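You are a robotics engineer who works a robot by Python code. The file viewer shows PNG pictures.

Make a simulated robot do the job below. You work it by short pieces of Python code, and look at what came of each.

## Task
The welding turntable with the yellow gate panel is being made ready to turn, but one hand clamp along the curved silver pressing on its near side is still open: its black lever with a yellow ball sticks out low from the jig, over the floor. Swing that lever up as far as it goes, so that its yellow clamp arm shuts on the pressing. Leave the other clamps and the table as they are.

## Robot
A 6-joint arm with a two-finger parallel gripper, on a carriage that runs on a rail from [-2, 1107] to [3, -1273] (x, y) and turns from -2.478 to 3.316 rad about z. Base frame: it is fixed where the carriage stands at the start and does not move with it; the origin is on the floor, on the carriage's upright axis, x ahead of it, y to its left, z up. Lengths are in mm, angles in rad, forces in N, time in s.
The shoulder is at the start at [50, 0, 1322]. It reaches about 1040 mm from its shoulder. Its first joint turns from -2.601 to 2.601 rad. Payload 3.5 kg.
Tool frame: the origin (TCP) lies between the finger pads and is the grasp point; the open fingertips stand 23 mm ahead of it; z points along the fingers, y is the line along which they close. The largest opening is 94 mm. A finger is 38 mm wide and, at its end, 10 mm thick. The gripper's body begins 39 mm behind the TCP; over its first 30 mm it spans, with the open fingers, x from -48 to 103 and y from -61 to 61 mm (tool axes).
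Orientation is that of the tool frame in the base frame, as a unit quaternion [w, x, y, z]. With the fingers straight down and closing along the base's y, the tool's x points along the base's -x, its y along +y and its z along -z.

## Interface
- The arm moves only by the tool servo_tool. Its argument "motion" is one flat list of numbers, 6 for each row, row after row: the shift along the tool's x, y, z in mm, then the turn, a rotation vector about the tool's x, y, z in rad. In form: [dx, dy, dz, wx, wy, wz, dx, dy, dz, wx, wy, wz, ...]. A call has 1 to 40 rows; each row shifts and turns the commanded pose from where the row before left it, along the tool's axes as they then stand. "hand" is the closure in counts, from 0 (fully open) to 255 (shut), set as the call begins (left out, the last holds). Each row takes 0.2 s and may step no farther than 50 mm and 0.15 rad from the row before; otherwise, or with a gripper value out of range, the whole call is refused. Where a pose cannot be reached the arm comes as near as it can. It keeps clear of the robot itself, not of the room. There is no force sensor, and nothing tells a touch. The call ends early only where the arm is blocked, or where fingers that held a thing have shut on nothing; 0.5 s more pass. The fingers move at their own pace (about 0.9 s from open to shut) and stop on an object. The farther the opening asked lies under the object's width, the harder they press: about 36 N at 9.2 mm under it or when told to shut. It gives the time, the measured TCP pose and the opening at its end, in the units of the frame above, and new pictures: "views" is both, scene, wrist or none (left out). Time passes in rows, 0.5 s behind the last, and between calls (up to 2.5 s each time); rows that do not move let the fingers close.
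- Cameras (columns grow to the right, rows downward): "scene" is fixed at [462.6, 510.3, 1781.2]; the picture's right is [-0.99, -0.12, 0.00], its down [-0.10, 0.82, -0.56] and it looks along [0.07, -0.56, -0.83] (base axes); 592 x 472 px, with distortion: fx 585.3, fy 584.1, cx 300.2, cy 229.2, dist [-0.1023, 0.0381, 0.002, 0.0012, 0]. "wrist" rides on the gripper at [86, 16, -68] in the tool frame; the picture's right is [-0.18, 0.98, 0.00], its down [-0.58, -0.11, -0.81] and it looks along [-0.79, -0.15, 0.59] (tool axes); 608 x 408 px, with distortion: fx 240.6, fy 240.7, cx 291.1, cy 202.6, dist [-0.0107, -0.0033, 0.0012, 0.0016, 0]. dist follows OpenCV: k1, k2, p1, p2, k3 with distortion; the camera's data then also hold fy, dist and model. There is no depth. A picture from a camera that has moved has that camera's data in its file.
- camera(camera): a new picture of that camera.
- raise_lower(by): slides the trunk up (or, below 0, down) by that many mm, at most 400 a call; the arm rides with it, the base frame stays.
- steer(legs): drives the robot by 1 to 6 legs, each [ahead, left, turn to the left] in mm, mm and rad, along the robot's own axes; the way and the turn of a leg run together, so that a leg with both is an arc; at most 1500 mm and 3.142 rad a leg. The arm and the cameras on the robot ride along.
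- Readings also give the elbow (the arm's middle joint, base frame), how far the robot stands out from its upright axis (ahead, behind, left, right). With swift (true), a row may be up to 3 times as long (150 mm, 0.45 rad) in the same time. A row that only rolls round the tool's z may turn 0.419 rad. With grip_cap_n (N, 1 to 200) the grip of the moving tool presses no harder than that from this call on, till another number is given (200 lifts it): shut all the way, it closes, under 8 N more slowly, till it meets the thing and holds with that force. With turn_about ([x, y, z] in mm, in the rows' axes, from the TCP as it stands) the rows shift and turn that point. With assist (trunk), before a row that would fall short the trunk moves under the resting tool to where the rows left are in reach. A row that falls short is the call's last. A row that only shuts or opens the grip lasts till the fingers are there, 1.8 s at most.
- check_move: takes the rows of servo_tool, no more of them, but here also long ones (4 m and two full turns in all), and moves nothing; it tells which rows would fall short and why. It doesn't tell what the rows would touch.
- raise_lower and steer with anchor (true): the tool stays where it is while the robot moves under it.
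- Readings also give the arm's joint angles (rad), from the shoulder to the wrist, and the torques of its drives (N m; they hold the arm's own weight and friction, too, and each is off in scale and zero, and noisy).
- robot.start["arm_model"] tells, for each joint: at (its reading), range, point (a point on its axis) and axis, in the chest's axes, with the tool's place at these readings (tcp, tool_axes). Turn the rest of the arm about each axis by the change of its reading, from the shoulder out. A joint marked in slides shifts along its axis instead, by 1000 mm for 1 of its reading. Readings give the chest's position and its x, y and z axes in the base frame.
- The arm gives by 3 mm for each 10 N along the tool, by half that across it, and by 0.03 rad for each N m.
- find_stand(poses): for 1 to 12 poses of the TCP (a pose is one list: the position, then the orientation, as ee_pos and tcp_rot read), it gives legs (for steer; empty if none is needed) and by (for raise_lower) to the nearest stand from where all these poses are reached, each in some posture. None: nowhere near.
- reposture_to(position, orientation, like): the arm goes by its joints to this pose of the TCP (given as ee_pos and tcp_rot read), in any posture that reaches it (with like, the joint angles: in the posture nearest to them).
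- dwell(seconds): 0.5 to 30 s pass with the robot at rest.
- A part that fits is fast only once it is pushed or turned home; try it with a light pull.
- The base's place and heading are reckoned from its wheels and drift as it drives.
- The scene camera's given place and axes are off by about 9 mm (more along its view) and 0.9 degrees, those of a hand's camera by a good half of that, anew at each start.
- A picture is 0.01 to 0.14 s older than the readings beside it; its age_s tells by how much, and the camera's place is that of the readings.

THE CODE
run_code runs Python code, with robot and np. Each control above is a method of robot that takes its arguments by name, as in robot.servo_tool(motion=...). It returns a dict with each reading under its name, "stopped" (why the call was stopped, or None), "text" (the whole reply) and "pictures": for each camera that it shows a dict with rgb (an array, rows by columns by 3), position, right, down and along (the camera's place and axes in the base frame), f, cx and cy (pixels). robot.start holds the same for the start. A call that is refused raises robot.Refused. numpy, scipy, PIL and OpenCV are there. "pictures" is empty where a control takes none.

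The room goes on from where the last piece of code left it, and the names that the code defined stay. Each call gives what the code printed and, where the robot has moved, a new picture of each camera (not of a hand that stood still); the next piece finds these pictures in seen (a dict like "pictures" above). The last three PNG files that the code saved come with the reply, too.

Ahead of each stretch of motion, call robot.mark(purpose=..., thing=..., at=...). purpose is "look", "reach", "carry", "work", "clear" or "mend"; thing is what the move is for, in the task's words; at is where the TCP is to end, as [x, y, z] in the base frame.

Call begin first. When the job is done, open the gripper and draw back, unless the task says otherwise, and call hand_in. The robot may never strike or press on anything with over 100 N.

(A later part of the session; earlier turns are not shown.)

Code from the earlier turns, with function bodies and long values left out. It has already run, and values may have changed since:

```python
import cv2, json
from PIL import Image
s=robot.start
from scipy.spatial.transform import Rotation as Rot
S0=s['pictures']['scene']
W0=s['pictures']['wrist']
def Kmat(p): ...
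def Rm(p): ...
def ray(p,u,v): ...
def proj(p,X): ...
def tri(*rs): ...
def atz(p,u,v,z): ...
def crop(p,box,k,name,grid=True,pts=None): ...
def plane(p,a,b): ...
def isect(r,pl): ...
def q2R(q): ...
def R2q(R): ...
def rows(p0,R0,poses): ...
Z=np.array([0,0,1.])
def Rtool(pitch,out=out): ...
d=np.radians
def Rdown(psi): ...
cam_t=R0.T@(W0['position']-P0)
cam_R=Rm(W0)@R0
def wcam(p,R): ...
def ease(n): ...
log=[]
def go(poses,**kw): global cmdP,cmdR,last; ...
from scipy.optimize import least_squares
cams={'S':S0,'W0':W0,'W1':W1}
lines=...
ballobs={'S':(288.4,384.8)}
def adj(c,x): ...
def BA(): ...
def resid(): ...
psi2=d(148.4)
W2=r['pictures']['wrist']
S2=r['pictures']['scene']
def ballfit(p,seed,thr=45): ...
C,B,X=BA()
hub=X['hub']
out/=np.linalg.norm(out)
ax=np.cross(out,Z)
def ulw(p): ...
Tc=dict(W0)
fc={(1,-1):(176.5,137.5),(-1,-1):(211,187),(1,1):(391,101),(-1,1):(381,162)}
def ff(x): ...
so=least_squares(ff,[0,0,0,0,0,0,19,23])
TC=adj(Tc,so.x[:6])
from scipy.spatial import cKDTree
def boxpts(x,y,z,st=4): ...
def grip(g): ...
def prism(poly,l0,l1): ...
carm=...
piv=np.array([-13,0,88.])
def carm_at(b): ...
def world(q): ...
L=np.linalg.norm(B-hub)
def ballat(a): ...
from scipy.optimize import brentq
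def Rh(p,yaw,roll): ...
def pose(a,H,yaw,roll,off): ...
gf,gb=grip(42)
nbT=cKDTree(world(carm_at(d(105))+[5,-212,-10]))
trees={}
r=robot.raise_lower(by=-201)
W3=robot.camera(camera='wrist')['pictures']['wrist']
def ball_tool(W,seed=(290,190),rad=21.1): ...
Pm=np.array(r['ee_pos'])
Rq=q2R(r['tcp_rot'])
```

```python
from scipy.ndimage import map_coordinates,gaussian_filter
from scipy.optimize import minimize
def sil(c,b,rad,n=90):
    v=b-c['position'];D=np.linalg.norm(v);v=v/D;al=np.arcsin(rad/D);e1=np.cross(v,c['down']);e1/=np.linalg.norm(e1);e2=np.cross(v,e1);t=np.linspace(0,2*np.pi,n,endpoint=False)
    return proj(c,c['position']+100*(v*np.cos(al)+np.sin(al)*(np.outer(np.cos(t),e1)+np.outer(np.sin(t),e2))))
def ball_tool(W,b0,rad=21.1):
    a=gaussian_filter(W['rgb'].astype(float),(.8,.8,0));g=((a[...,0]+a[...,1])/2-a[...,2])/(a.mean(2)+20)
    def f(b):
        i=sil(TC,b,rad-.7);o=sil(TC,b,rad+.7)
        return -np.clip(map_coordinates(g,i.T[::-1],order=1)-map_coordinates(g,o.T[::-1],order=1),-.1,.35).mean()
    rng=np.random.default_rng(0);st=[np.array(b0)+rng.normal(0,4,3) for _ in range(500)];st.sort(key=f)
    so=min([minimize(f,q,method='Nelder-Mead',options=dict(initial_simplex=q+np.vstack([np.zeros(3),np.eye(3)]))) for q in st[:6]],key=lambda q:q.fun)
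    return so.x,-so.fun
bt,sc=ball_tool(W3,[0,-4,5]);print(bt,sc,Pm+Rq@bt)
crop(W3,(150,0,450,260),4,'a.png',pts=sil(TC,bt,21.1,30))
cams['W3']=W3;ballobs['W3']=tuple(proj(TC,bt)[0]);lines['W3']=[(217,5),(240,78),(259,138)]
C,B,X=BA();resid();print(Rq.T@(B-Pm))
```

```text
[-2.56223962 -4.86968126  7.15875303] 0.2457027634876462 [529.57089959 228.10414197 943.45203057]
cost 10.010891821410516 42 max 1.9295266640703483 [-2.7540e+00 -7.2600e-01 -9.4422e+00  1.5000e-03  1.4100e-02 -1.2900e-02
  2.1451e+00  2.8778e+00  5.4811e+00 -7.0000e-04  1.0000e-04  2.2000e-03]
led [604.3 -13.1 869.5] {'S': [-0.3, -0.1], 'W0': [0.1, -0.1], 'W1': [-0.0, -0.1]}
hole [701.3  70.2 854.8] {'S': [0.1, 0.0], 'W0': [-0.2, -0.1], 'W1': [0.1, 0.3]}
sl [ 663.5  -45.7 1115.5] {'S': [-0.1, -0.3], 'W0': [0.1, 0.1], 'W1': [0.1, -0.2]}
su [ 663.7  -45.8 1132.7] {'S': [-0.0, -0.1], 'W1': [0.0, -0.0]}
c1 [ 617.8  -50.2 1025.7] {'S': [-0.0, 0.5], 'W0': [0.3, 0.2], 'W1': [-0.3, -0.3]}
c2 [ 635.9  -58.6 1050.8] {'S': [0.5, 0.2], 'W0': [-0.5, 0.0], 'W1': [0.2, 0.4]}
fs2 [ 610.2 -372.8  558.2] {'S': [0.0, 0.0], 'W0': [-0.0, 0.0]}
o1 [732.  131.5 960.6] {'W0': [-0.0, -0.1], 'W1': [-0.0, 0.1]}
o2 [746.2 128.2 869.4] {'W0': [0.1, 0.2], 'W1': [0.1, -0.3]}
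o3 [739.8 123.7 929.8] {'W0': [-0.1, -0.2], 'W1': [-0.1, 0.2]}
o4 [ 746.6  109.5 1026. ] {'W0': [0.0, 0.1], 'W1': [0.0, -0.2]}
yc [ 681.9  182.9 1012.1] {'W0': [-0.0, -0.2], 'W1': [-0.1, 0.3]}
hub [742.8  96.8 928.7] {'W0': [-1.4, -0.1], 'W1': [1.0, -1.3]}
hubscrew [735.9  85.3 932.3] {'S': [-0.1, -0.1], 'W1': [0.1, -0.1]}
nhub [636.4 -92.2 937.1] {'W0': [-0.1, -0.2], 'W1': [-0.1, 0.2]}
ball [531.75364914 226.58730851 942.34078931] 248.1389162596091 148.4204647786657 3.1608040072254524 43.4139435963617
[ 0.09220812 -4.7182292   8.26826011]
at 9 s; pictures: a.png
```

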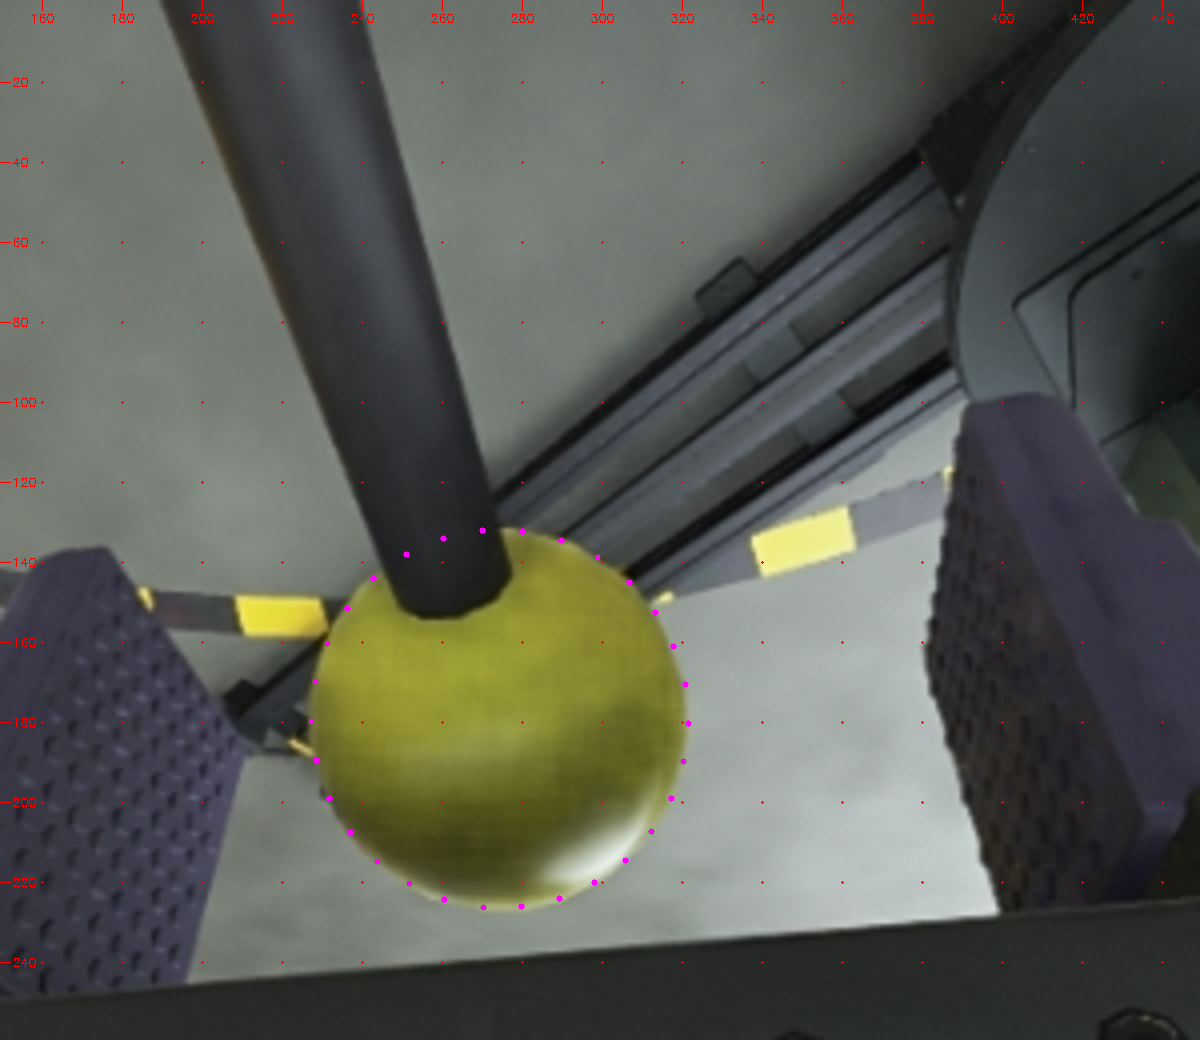

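```python
hub=X['hub'];out=B-hub;out[2]=0;out/=np.linalg.norm(out);ax=np.cross(out,Z);L=np.linalg.norm(B-hub)
robot.mark(purpose='reach',thing='yellow ball of the open clamp lever',at=[537,223,943])
r=robot.raise_lower(by=-7);print(r['ee_pos'],r['chest position'])
for dz in(-4,-3,-2,2,3,4):print(dz,robot.check_move(motion=[0,0,dz,0,0,0])['text'][:20])
r=robot.servo_tool(motion=[3.5,-2.8,0,0,0,0, 3,-2,0,0,0,0]+[0]*6*4,hand=255,grip_cap_n=20,views='both');log.append(r);print(r['text'])
W4=r['pictures']['wrist'];bt,sc=ball_tool(W4,[-8,0,0]);print(bt,sc,np.array(r['ee_pos'])+q2R(r['tcp_rot'])@bt)
```

```text
[528.2, 223.5, 942.9] [0.3, 0.3, 1114.2]
-4 would fall short: ro
-3 would fall short: ro
-2 every row is in reac
2 every row is in reac
3 every row is in reac
4 would fall short: ro
clock: 11.0
ee_pos: [536.6, 224.4, 940.9]
tcp_rot: [-0.001, 0.962, -0.273, 0.0]
grip_width: 60.3
joint angles: [-0.431, 0.0, 0.068, 0.068, 0.0, -1.571, -2.159]
joint torques: [0.07, -0.01, -0.02, 0.0, 0.0, 0.01, 0.01]
elbow: [447.1, 183.1, 1115.3]
joints allow a turn about the tool's z of: [5.061, -0.698]
trunk travel left (down, up): [-639.0, 331.0]
robot x, y, heading: [-0.6, -0.9, -0.004]
stands out: [630.0, 287.0, 1318.0, 1483.0]
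chest position: [0.3, 0.3, 1114.3]
chest axes: [[1.0, 0.0, 0.0], [0.0, 1.0, 0.0], [0.0, 0.0, 1.0]]
[-10.67676578   0.22182695   1.801073  ] 0.19609758675393318 [527.39919829 229.82284318 939.10433346]
at 11 s; pictures: scene, wrist
```

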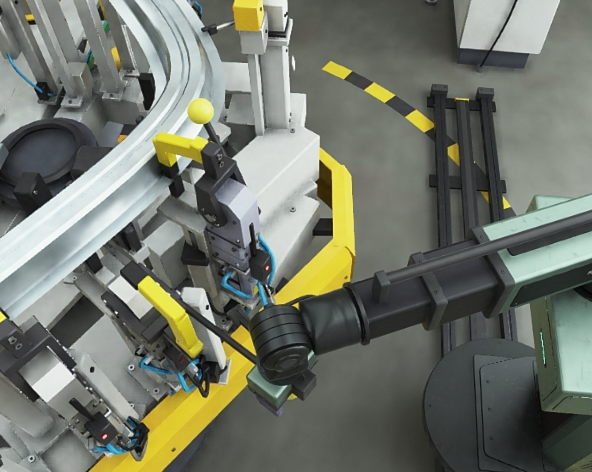

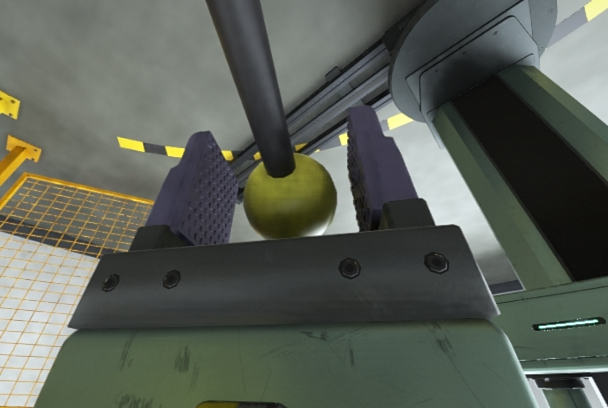

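```python
r=robot.dwell(seconds=0.5);print(r['text']);log.append(r)
W4=robot.camera(camera='wrist')['pictures']['wrist']
for rad in(20,21.1):
    bt,sc=ball_tool(W4,[-8,0,0],rad);print(bt,sc,np.array(r['ee_pos'])+q2R(r['tcp_rot'])@bt)
g=r['grip_width']/2
crop(W4,(170,80,420,260),4,'a.png',pts=np.vstack([sil(TC,bt,21.1,30),proj(TC,[[x,y,23] for x in(-17.5,17.5) for y in(-g,g)])]))
```

```text
clock: 12.3
ee_pos: [536.4, 222.5, 941.6]
tcp_rot: [-0.002, 0.962, -0.273, 0.0]
grip_width: 41.7
joint angles: [-0.429, 0.0, 0.068, 0.068, 0.0, -1.569, -2.159]
joint torques: [-1.45, -0.03, 4.53, 4.27, 0.41, 0.77, 0.02]
elbow: [444.1, 182.6, 1111.0]
trunk travel left (down, up): [-639.0, 331.0]
robot x, y, heading: [-0.6, -0.9, -0.004]
stands out: [629.0, 287.0, 1318.0, 1483.0]
chest position: [0.2, 0.0, 1114.2]
chest axes: [[1.0, 0.0, 0.0], [0.0, 1.0, 0.0003], [0.0, -0.0003, 1.0]]
[-8.06929097 -1.69423776  1.85175347] 0.20584927474401335 [530.42547347 228.18731313 939.76359279]
[-12.66161251  -2.7054937    5.39708729] 0.19845087991670185 [527.05273795 231.47364603 936.22719366]
at 12 s; pictures: scene, wrist, a.png
```

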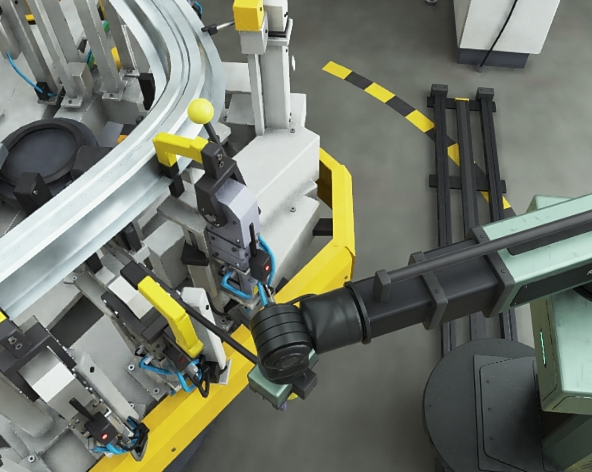

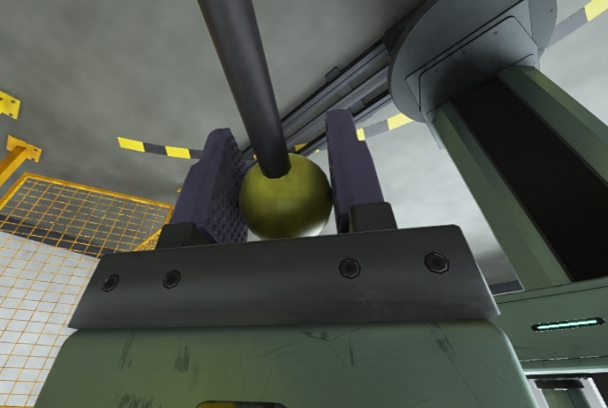

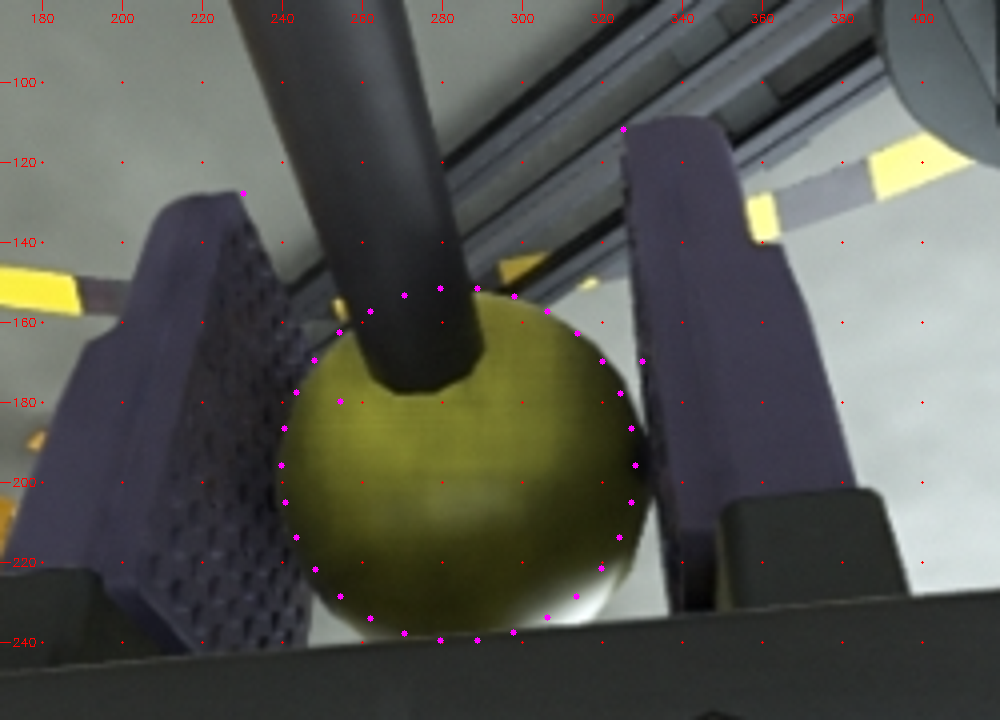

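```python
AM=s['arm_model']
def fk(q):
    T=np.eye(4);axes=[];pts=[]
    for i in range(7):
        a=np.array(AM['axis'][i],float);p=np.array(AM['point'][i],float);dq=q[i]-AM['at'][i];M=np.eye(4)
        axes.append(T[:3,:3]@a);pts.append(T[:3,:3]@p+T[:3,3])
        if AM['slides'][i]:M[:3,3]=a*dq*1000
        else:M[:3,:3]=Rot.from_rotvec(a*dq).as_matrix();M[:3,3]=p-M[:3,:3]@p
        T=T@M
    return T[:3,:3]@AM['tcp']+T[:3,3],T[:3,:3]@np.array(AM['tool_axes']).T,axes,pts
def force(r):
    p,R,A,Pp=fk(r['joint angles'])
    J=np.array([np.r_[A[i],0,0,0] if AM['slides'][i] else np.r_[np.cross(A[i],(p-Pp[i])/1000),A[i]] for i in range(7)])
    w=1/np.array([.4,1,.4,.4,.06,.06,.06]);Jw=np.vstack([J*w[:,None],np.diag([.01]*3+[3]*3)])
    F=np.linalg.lstsq(Jw,np.r_[np.array(r['joint torques'])*w,np.zeros(6)],rcond=None)[0]
    return (np.array([out,ax,Z])@F[:3]).round(1),(np.array([out,ax,Z])@F[3:]).round(2)
print(force(r));rg=r
robot.mark(purpose='work',thing='black lever of the open clamp',at=[536,223,1032])
r=robot.raise_lower(by=62);log.append(r);print(r['text']);print(force(r),ulw(np.array(r['ee_pos'])))
W5=robot.camera(camera='wrist')['pictures']['wrist'];bt,sc=ball_tool(W5,[0,0,3],21);print(bt,sc)
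crop(W5,(170,80,420,260),4,'a.png',pts=sil(TC,bt,21,30))
```

```text
(array([-0.2,  5.2, -0. ]), array([ 0.02, -0.05, -0.02]))
clock: 13.5
ee_pos: [540.5, 219.6, 1005.2]
tcp_rot: [-0.001, 0.962, -0.272, 0.003]
grip_width: 41.6
joint angles: [-0.424, 0.0, 0.068, 0.068, -0.003, -1.566, -2.166]
joint torques: [-9.41, -0.02, -3.8, -3.63, 2.95, -0.89, 0.07]
elbow: [449.3, 180.6, 1177.7]
trunk travel left (down, up): [-701.0, 269.0]
robot x, y, heading: [-0.6, -1.0, -0.004]
stands out: [633.0, 287.0, 1318.0, 1483.0]
chest position: [2.1, -1.6, 1176.2]
chest axes: [[1.0, -0.0005, -0.0012], [0.0005, 1.0, 0.001], [0.0012, -0.001, 1.0]]
(array([ 16.7,   6.8, -12.2]), array([ 0.23,  0.06, -0.07])) [236.65116264  -1.3722827   76.54120828]
[-5.88950949 -1.52058646  5.59836755] 0.21848212149641008
at 13 s; pictures: scene, wrist, a.png
```

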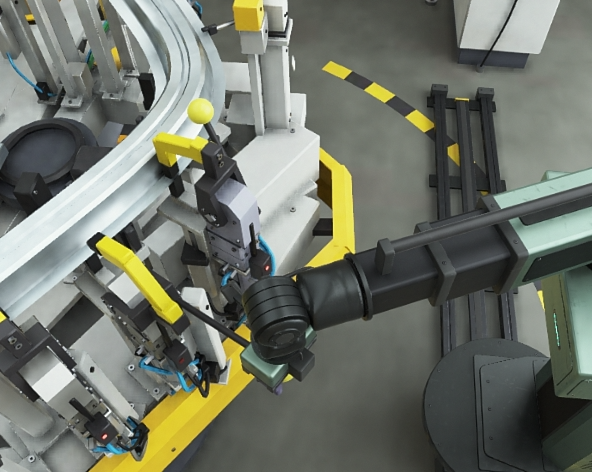

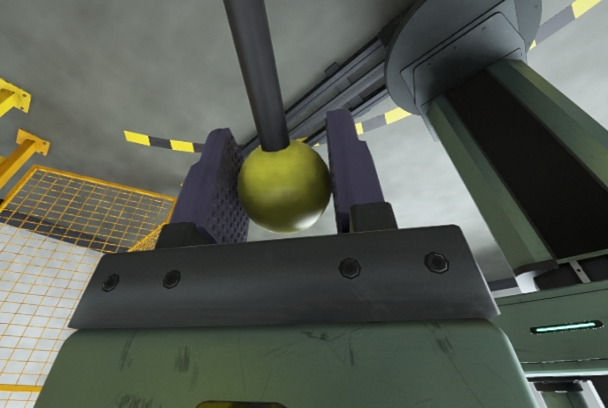

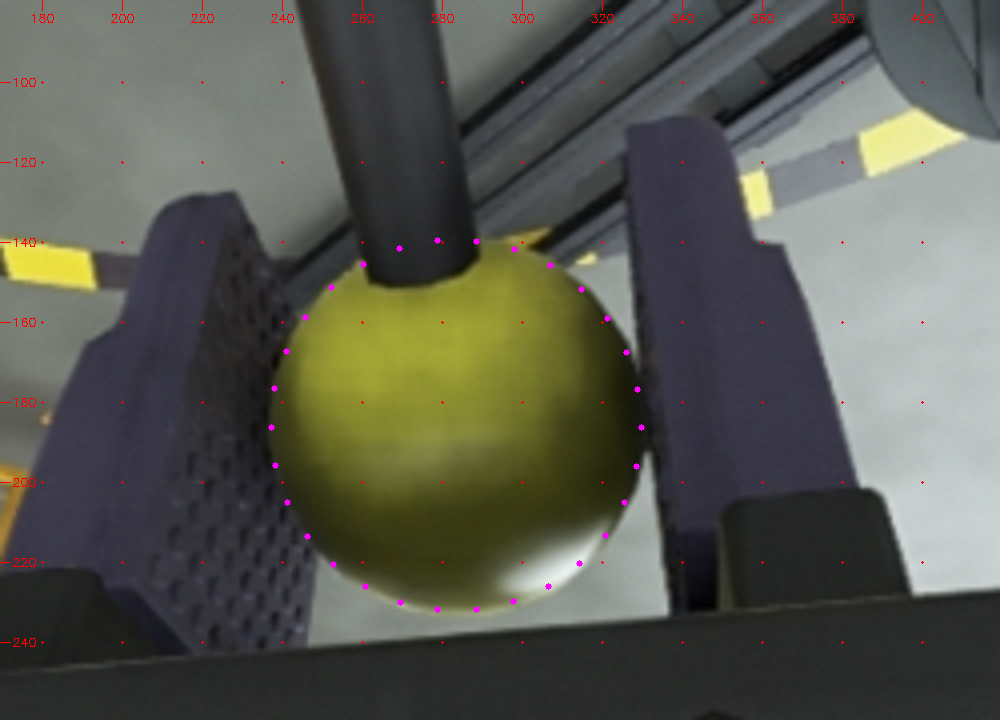

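```python
robot.mark(purpose='work',thing='black lever of the open clamp',at=[552,213,1054])
r=robot.servo_tool(motion=[6.5,.8,0,0,0,0]*2,hand=255,grip_cap_n=40);log.append(r);print(r['ee_pos'],r['grip_width'],r['stopped'],force(r),ulw(np.array(r['ee_pos'])))
if not r['stopped'] and r['grip_width']>36:
    r=robot.raise_lower(by=49);log.append(r);print(r['text']);print(force(r),ulw(np.array(r['ee_pos'])))
W6=robot.camera(camera='wrist')['pictures']['wrist'];bt,sc=ball_tool(W6,[-3,0,6],21);print(bt,sc)
q=ulw(np.array(r['ee_pos'])+q2R(r['tcp_rot'])@bt);print(q,np.hypot(q[0],q[2]),np.degrees(np.arctan2(q[2],q[0])))
crop(W6,(170,80,420,260),4,'a.png',pts=sil(TC,bt,21,30))
```

```text
[540.6, 219.5, 1005.5] 41.3 None (array([-22.3,   1.3, -10.3]), array([ 0.09, -0.04,  0.11])) [236.51360307  -1.40510594  76.84120828]
clock: 15.4
ee_pos: [556.3, 209.2, 1051.8]
tcp_rot: [0.0, 0.962, -0.274, 0.002]
grip_width: 41.3
joint angles: [-0.398, 0.0, 0.073, 0.073, -0.003, -1.567, -2.189]
joint torques: [-14.32, -0.03, -14.28, -14.35, 4.16, -2.5, 0.05]
elbow: [461.0, 173.2, 1225.8]
trunk travel left (down, up): [-750.0, 220.0]
robot x, y, heading: [-0.6, -1.2, -0.006]
stands out: [648.0, 287.0, 1318.0, 1483.0]
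chest position: [2.0, -2.6, 1225.8]
chest axes: [[1.0, -0.0012, -0.0025], [0.0012, 1.0, 0.0012], [0.0025, -0.0012, 1.0]]
the hand was carried 18.0 mm aside
(array([29.5,  3.5, 10.4]), array([ 0.21, -0.22, -0.05])) [217.74463167  -1.95801853 123.14120828]
[-6.21611772 -1.55665589  5.97428783] 0.2475248862111707
[223.93176928  -0.37137923 117.14476633] 252.72185020475752 27.61528292625664
at 15 s; pictures: scene, wrist, a.png
```

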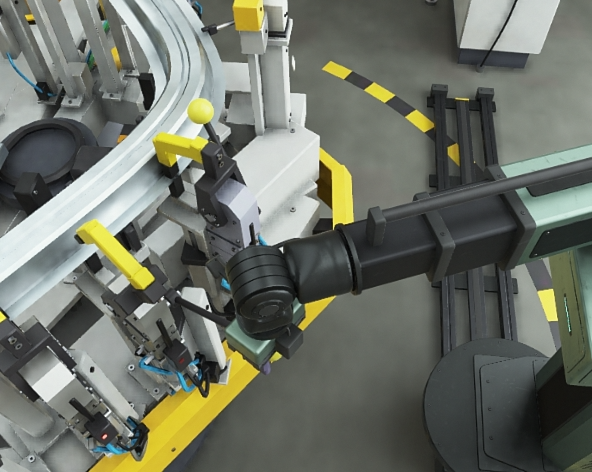

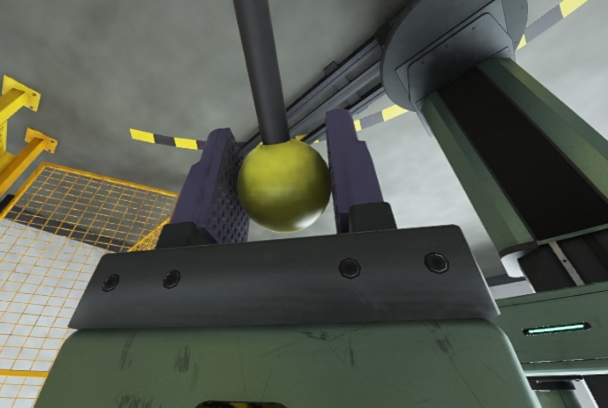

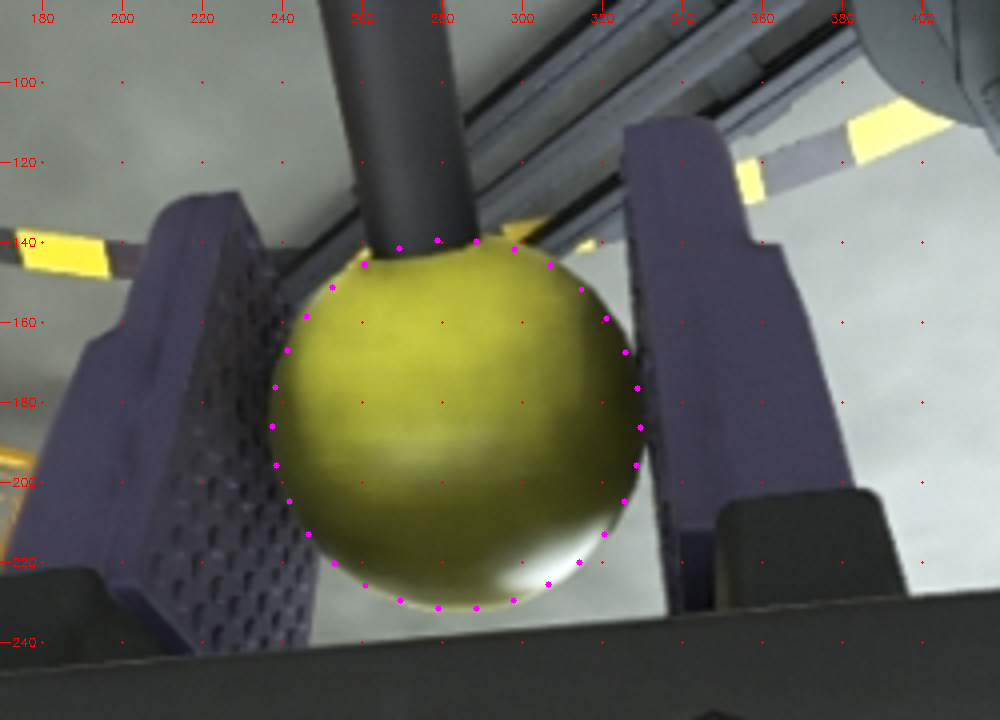

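```python
S6=seen['scene'];H=r['chest position'][2];L=250.
crop(S6,(60,200,220,330),7,'a.png')
off=np.array([-5,0,5.5])
def sm(t): t=np.clip(t,0,1);return t*t*(3-2*t)
def yawof(a): return d(25)*sm((a-d(27))/d(33))
def pose(a,H,yaw,roll,off):
    b=ballat(a);f=lambda p:(b+Rh(p,yaw,roll)@(np.array([0,0,-172.])-off))[2]-H
    p=brentq(f,-1,d(88));R=Rh(p,yaw,roll);return b-R@off,R,p
from scipy.spatial.transform import Slerp
def resample(ps,dmax=18,rmax=.11,ramp=2.5):
    P=np.array([p for p,_ in ps]);R=Rot.from_matrix([R for _,R in ps])
    ds=np.hypot(np.linalg.norm(np.diff(P,axis=0),axis=1)/dmax,(R[:-1].inv()*R[1:]).magnitude()/rmax)+1e-9
    S=np.r_[0,np.cumsum(ds)];n=int(np.ceil(S[-1]+ramp));tt=np.arange(1,n+1);v=np.minimum(np.minimum(tt-.5,n+.5-tt)/ramp,1);T=np.minimum(np.cumsum(v)/v.sum()*S[-1],S[-1])
    sl=Slerp(S,R);return [(np.array([np.interp(t,S,P[:,k]) for k in range(3)]),sl(t).as_matrix()) for t in T]
cmdP=np.array([546.8,216.0,H-172]);cmdR=Rdown(psi2)
a0=np.arcsin((H-172-5.5-hub[2])/L);print(np.degrees(a0))
full=resample([(cmdP,cmdR)]+[pose(a,H,yawof(a),0,off)[:2] for a in np.linspace(a0+.001,d(126),200)])
print(len(full),robot.check_move(motion=rows(cmdP,cmdR,full))['text'])
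for a in(35,45,60,75,90,100,108,115,124):
    p,R,pi=pose(d(a),H,yawof(d(a)),0,off);cf=cb=1e9
    for b in {min(105,a-3),min(105,round((a-3)*105/121)),min(105,a+15)}:
        T_=cKDTree(world(carm_at(d(b))));cf=min(cf,T_.query(p+gf@R.T)[0].min());cb=min(cb,T_.query(p+gb@R.T)[0].min())
    print(a,p.round(),round(np.degrees(pi)),round(cf),round(cb))
def overlay(S,b,name,box=(20,190,220,360),k=6):
    pts=np.array([(u,l,w) for l in(40,62) for u,w in[(13,188),(46,184),(108,159)]],float)
    c,s_=np.cos(b),np.sin(b);q=pts-piv;q=np.c_[q[:,0]*c-q[:,2]*s_,q[:,1],q[:,0]*s_+q[:,2]*c]+piv
    crop(S,box,k,name,pts=proj(C['S'],world(q)))
overlay(S0,0,'b.png');overlay(S6,d(23),'c.png')
```

```text
28.591710888561725
34 every row is in reach
35 [ 569.  203. 1079.] 59 58 84
45 [ 591.  189. 1113.] 43 52 109
60 [ 633.  161. 1152.] 28 40 101
75 [ 684.  130. 1176.] 18 17 70
90 [ 739.   97. 1185.] 15 5 40
100 [ 776.   74. 1181.] 17 2 23
108 [ 805.   56. 1173.] 20 2 15
115 [ 829.   41. 1162.] 24 2 12
124 [ 859.   22. 1143.] 32 7 13
at 15 s; pictures: scene, wrist, a.png, b.png, c.png
```

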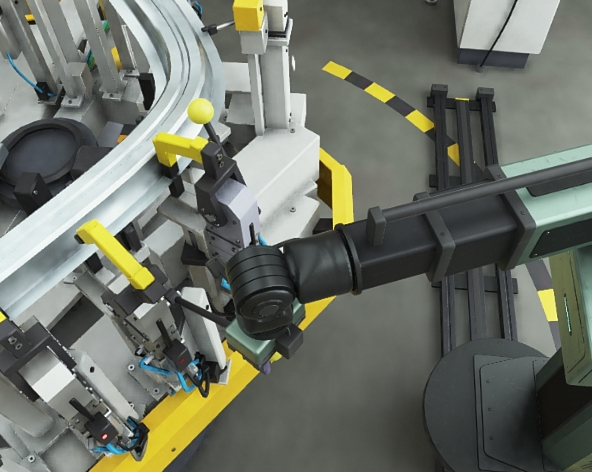

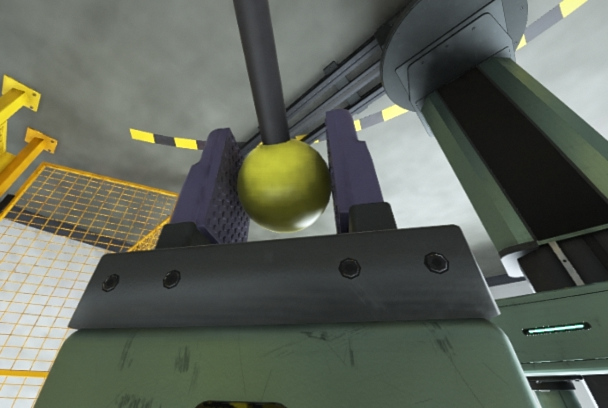

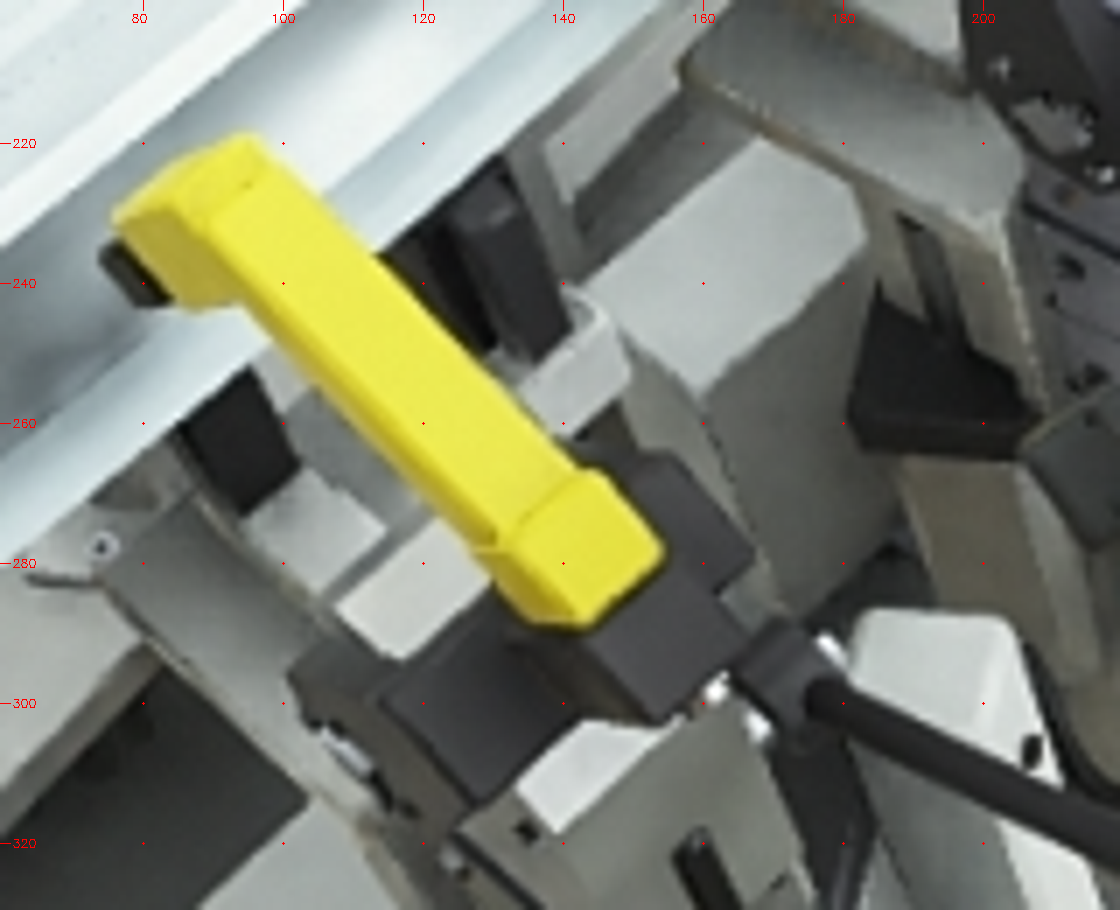

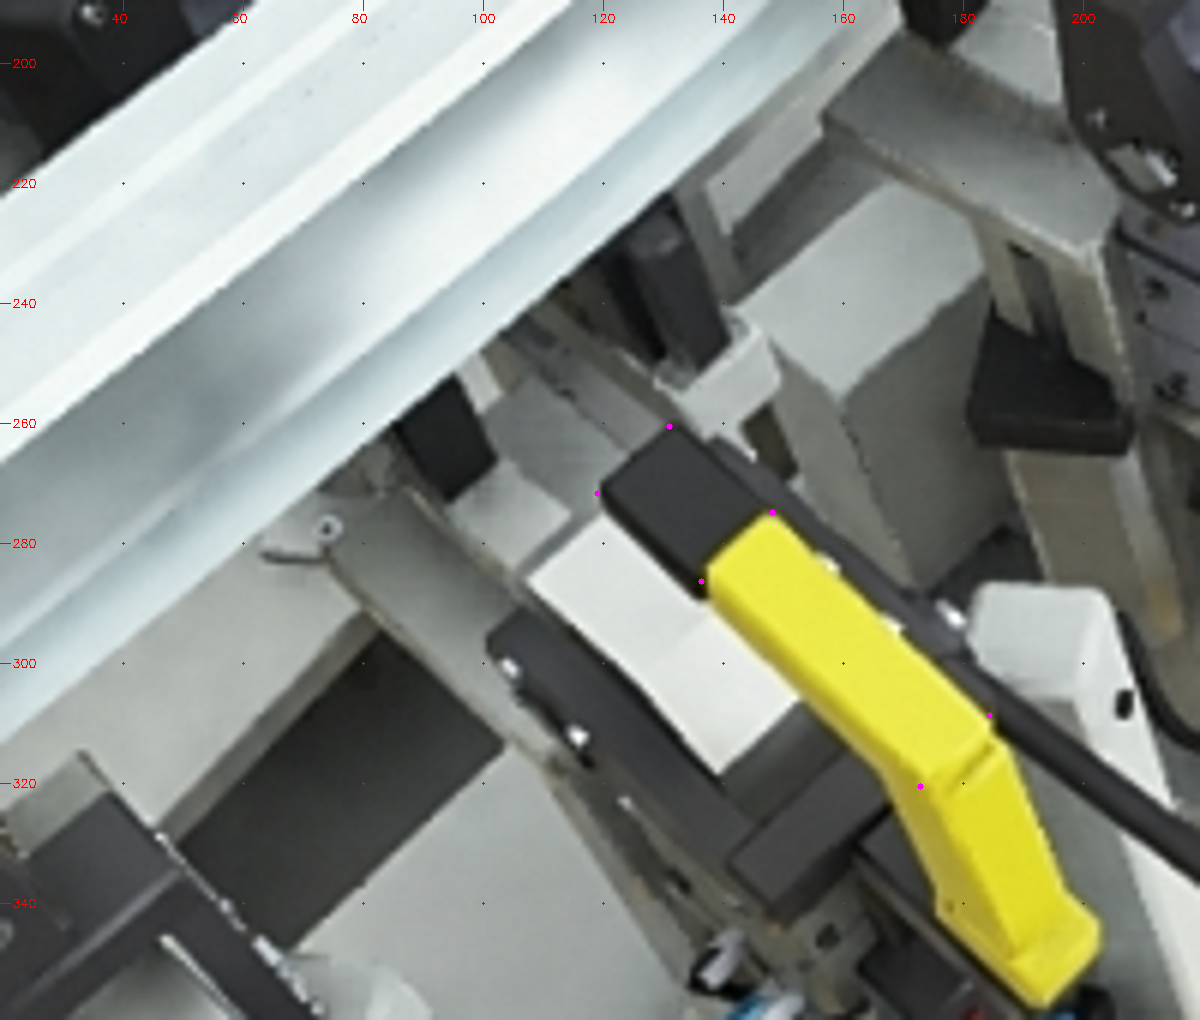

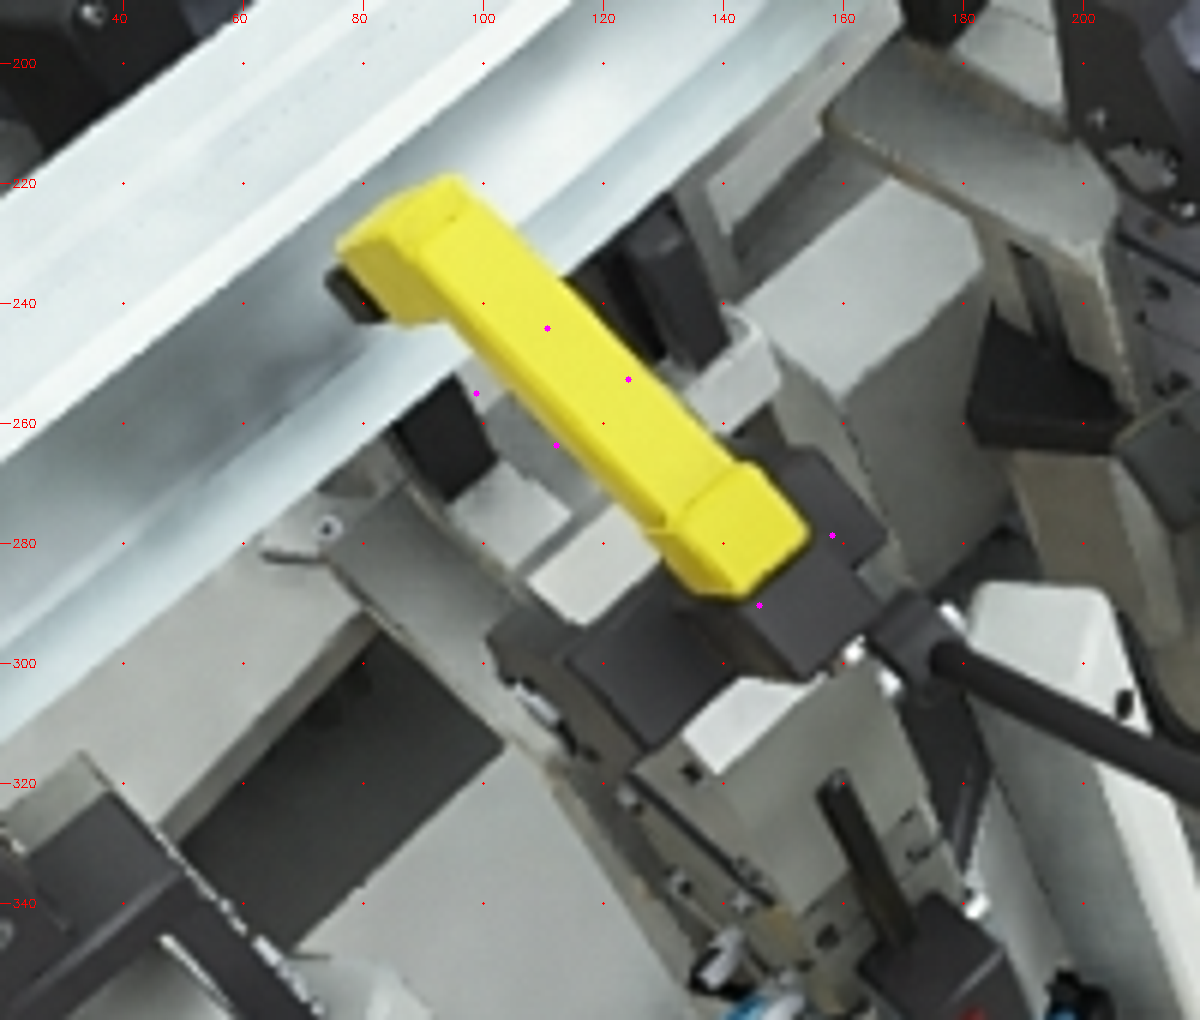

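```python
def state(r,b0):
    W=r['pictures']['wrist'];bt,sc=ball_tool(W,b0,21);q=ulw(np.array(r['ee_pos'])+q2R(r['tcp_rot'])@bt);a=np.arctan2(q[2],q[0]);F=force(r)[0]
    print('ball in tool',bt.round(1),round(sc,2),'ulw',q.round(1),'r',np.hypot(q[0],q[2]).round(1),'angle',np.degrees(a).round(1),'F',force(r),'tang',round(-F[0]*np.sin(a)+F[2]*np.cos(a),1),'rad',round(F[0]*np.cos(a)+F[2]*np.sin(a),1),'lag',(ulw(np.array(r['ee_pos']))-ulw(cmdP)).round(1));return bt
ps=resample([(cmdP,cmdR)]+[pose(a,H,yawof(a),0,off)[:2] for a in np.linspace(a0+.001,d(80),150)])
robot.mark(purpose='work',thing='black lever of the open clamp',at=[float(v) for v in ps[-1][0].round()])
r=go(ps,views='both');bt=state(r,off);W7=r['pictures']['wrist'];S7=r['pictures']['scene']
crop(W7,(0,0,608,408),2,'a.png',False,pts=sil(TC,bt,21,30));crop(S7,(20,150,260,350),5,'b.png')
```

```text
clock: 20.0
ee_pos: [674.6, 128.8, 1174.2]
tcp_rot: [-0.017, 0.799, -0.099, 0.593]
grip_width: 41.3
joint angles: [-0.304, 0.0, 0.042, 0.042, -0.897, -0.494, -2.032]
joint torques: [0.56, -0.02, 1.82, 1.46, 0.17, 0.36, -0.09]
elbow: [416.7, 115.3, 1225.6]
joints allow a turn about the tool's z of: [5.061, -0.873]
trunk travel left (down, up): [-750.0, 220.0]
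robot x, y, heading: [-0.6, -0.8, -0.004]
stands out: [706.0, 287.0, 1318.0, 1483.0]
chest position: [-0.1, 0.0, 1225.5]
chest axes: [[1.0, 0.0003, 0.0006], [-0.0003, 1.0, 0.0001], [-0.0006, -0.0001, 1.0]]
stopped in row 21: the arm was blocked; the commanded pose is now the measured one
ball in tool [-7.5 -1.5  3.6] 0.3 ulw [ 74.8  -5.5 237.6] r 249.1 angle 72.5 F (array([-2.3,  0.2, -1.5]), array([-0.12,  0.06,  0.63])) tang 1.7 rad -2.1 lag [28.1 -6.2 -6.9]
at 20 s; pictures: scene, wrist, a.png, b.png
```

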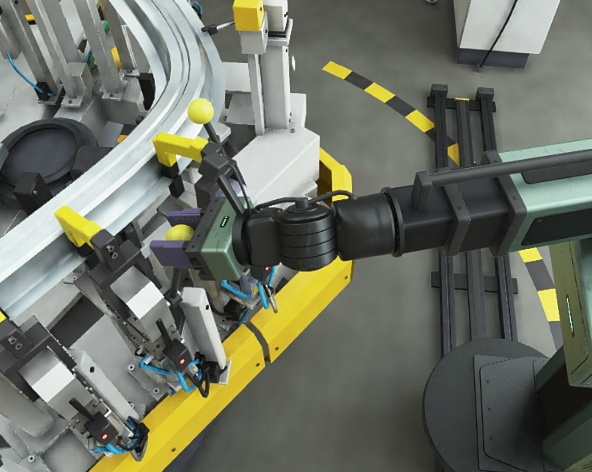

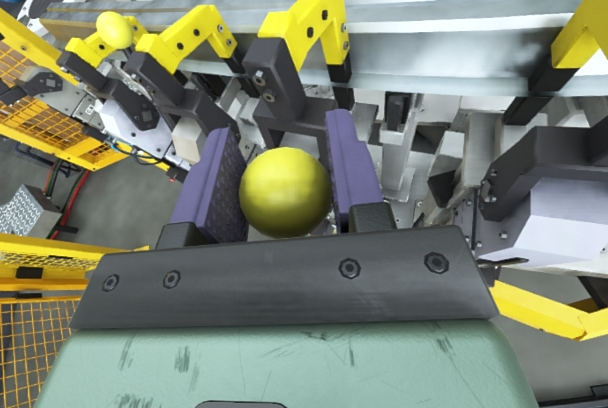

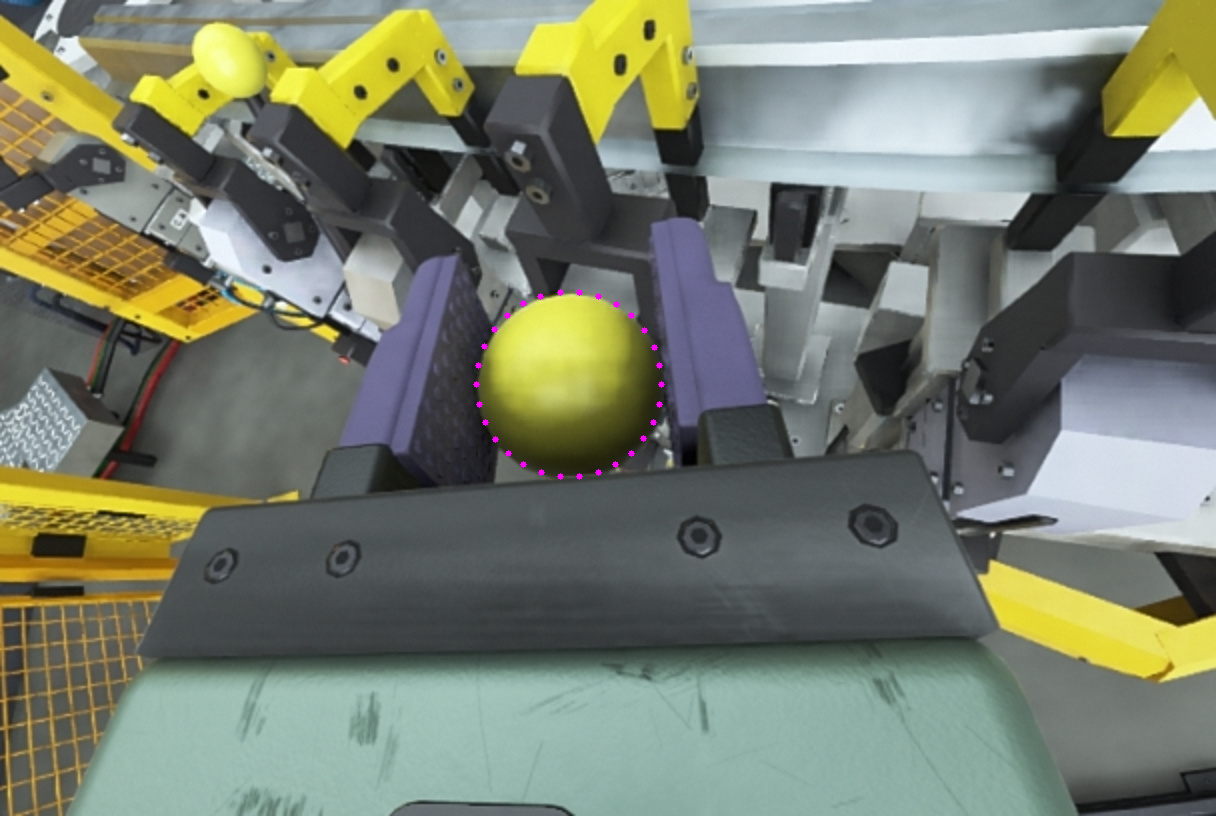

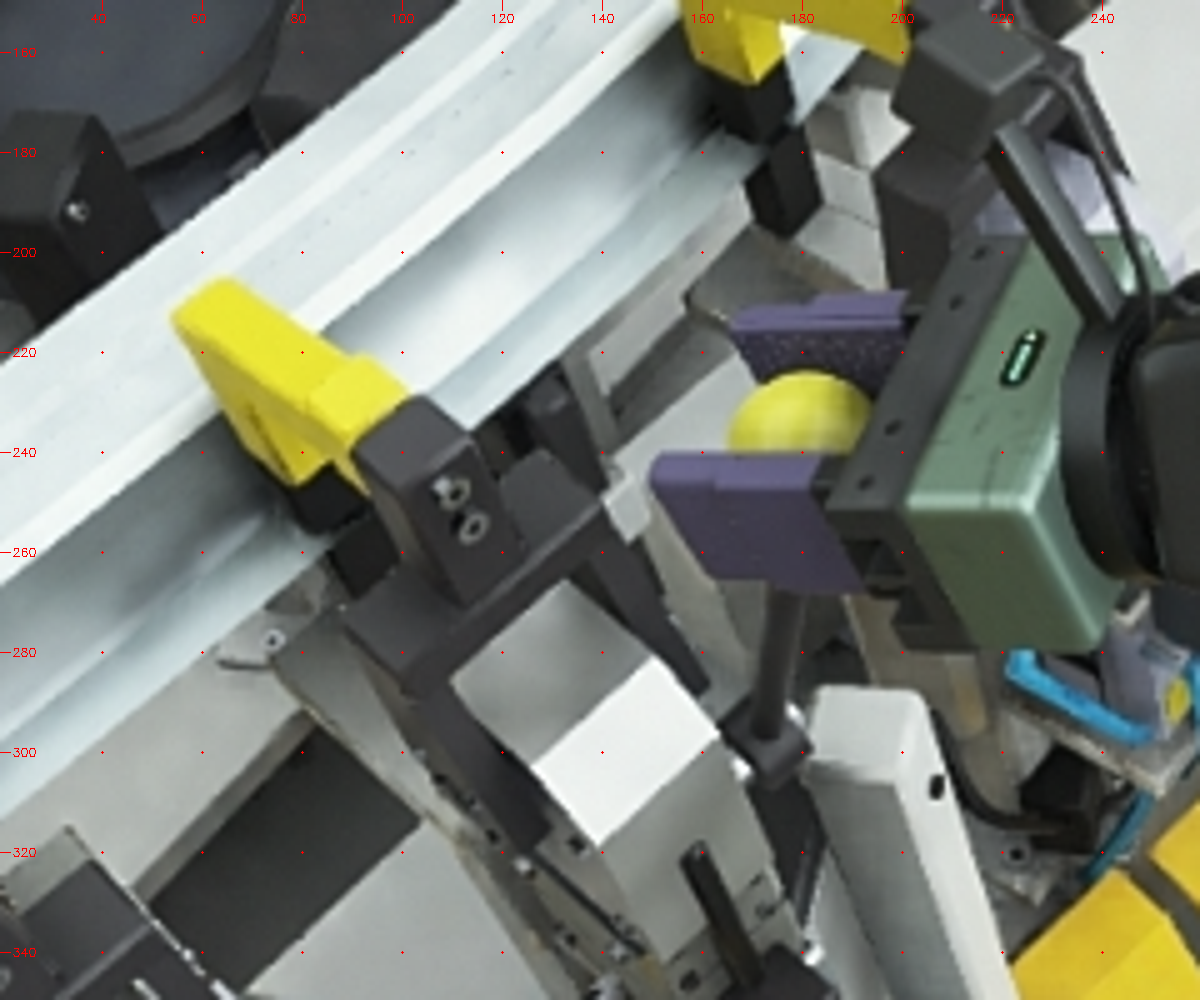

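```python
import os
print(len(ps))
for i,(p,R) in enumerate(ps[-8:],len(ps)-7):
    q=ulw(p+R@off);print(i,q.round(1),np.degrees(np.arctan2(q[2],q[0])).round(1))
print(sorted(os.listdir('.')))
W7c=adj(W7,so.x[:6])
print('screws',[ulw(tri(ray(C['S'],*a),ray(W7c,*b))[0]).round(1) for a,b in[((110.7,247.5),(258.5,80)),((114,254.7),(268,98))]])
print('4th ball',tri(ray(W7c,115,30),ray(C['W0'],591,311)))
crop(W7,(220,0,400,130),7,'a.png');crop(W7,(20,0,220,190),6,'b.png')
im=Image.new('RGB',(1200,600))
for i,S in enumerate((S0,S6,S7)):im.paste(Image.fromarray(S['rgb']).crop((160,335,200,395)).resize((400,600),Image.BICUBIC),(400*i,0))
im.save('c.png')
for nm,S,pts in[('0',S0,[(185,309),(174,320),(202.5,345),(193,356)]),('6',S6,[(95,219),(84,226),(154.5,278),(143,288)]),('7',S7,[(65,205),(54,213),(101,229),(90,238)])]:
    o=[]
    for q,l in zip(pts,(40,60,39,61)):
        v=ulw(isect(ray(C['S'],*q),(hub+ax*l,ax)))-piv;o.append((round(np.hypot(v[0],v[2])),round(np.degrees(np.arctan2(v[2],v[0])),1)))
    print(nm,o)
```

```text
22
15 [132.8  -0.  211.8] 57.9
16 [119.3  -0.  219.7] 61.5
17 [105.    0.  226.9] 65.2
18 [ 89.7   0.  233.3] 69.0
19 [ 73.8   0.  238.9] 72.8
20 [ 57.1   0.  243.4] 76.8
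21 [ 46.9   0.  245.6] 79.2
22 [ 43.4   0.  246.2] 80.0
['.link', '.mark', '.new', '.shown', 'a.png', 'b.png', 'c.png', 'now.json', 'pics', 'printed.txt', 's0.png', 's0a.png', 's0b.png', 'w0.png', 'w0a.png', 'w0b.png']
screws [array([ -3. ,  50.8, 218.2]), array([ -2.9,  51.3, 200.6])]
4th ball (array([ 964.57444494,  308.90631964, 1133.86472664]), [np.float64(0.6891218120974292), np.float64(0.6891218120973197)])
0 [(142, np.float64(30.5)), (139, np.float64(29.7)), (135, np.float64(-18.4)), (136, np.float64(-17.3))]
6 [(158, np.float64(98.6)), (171, np.float64(95.1)), (123, np.float64(54.4)), (132, np.float64(55.2))]
7 [(160, np.float64(132.7)), (162, np.float64(131.0)), (133, np.float64(100.3)), (145, np.float64(96.0))]
at 20 s; pictures: a.png, b.png, c.png
```

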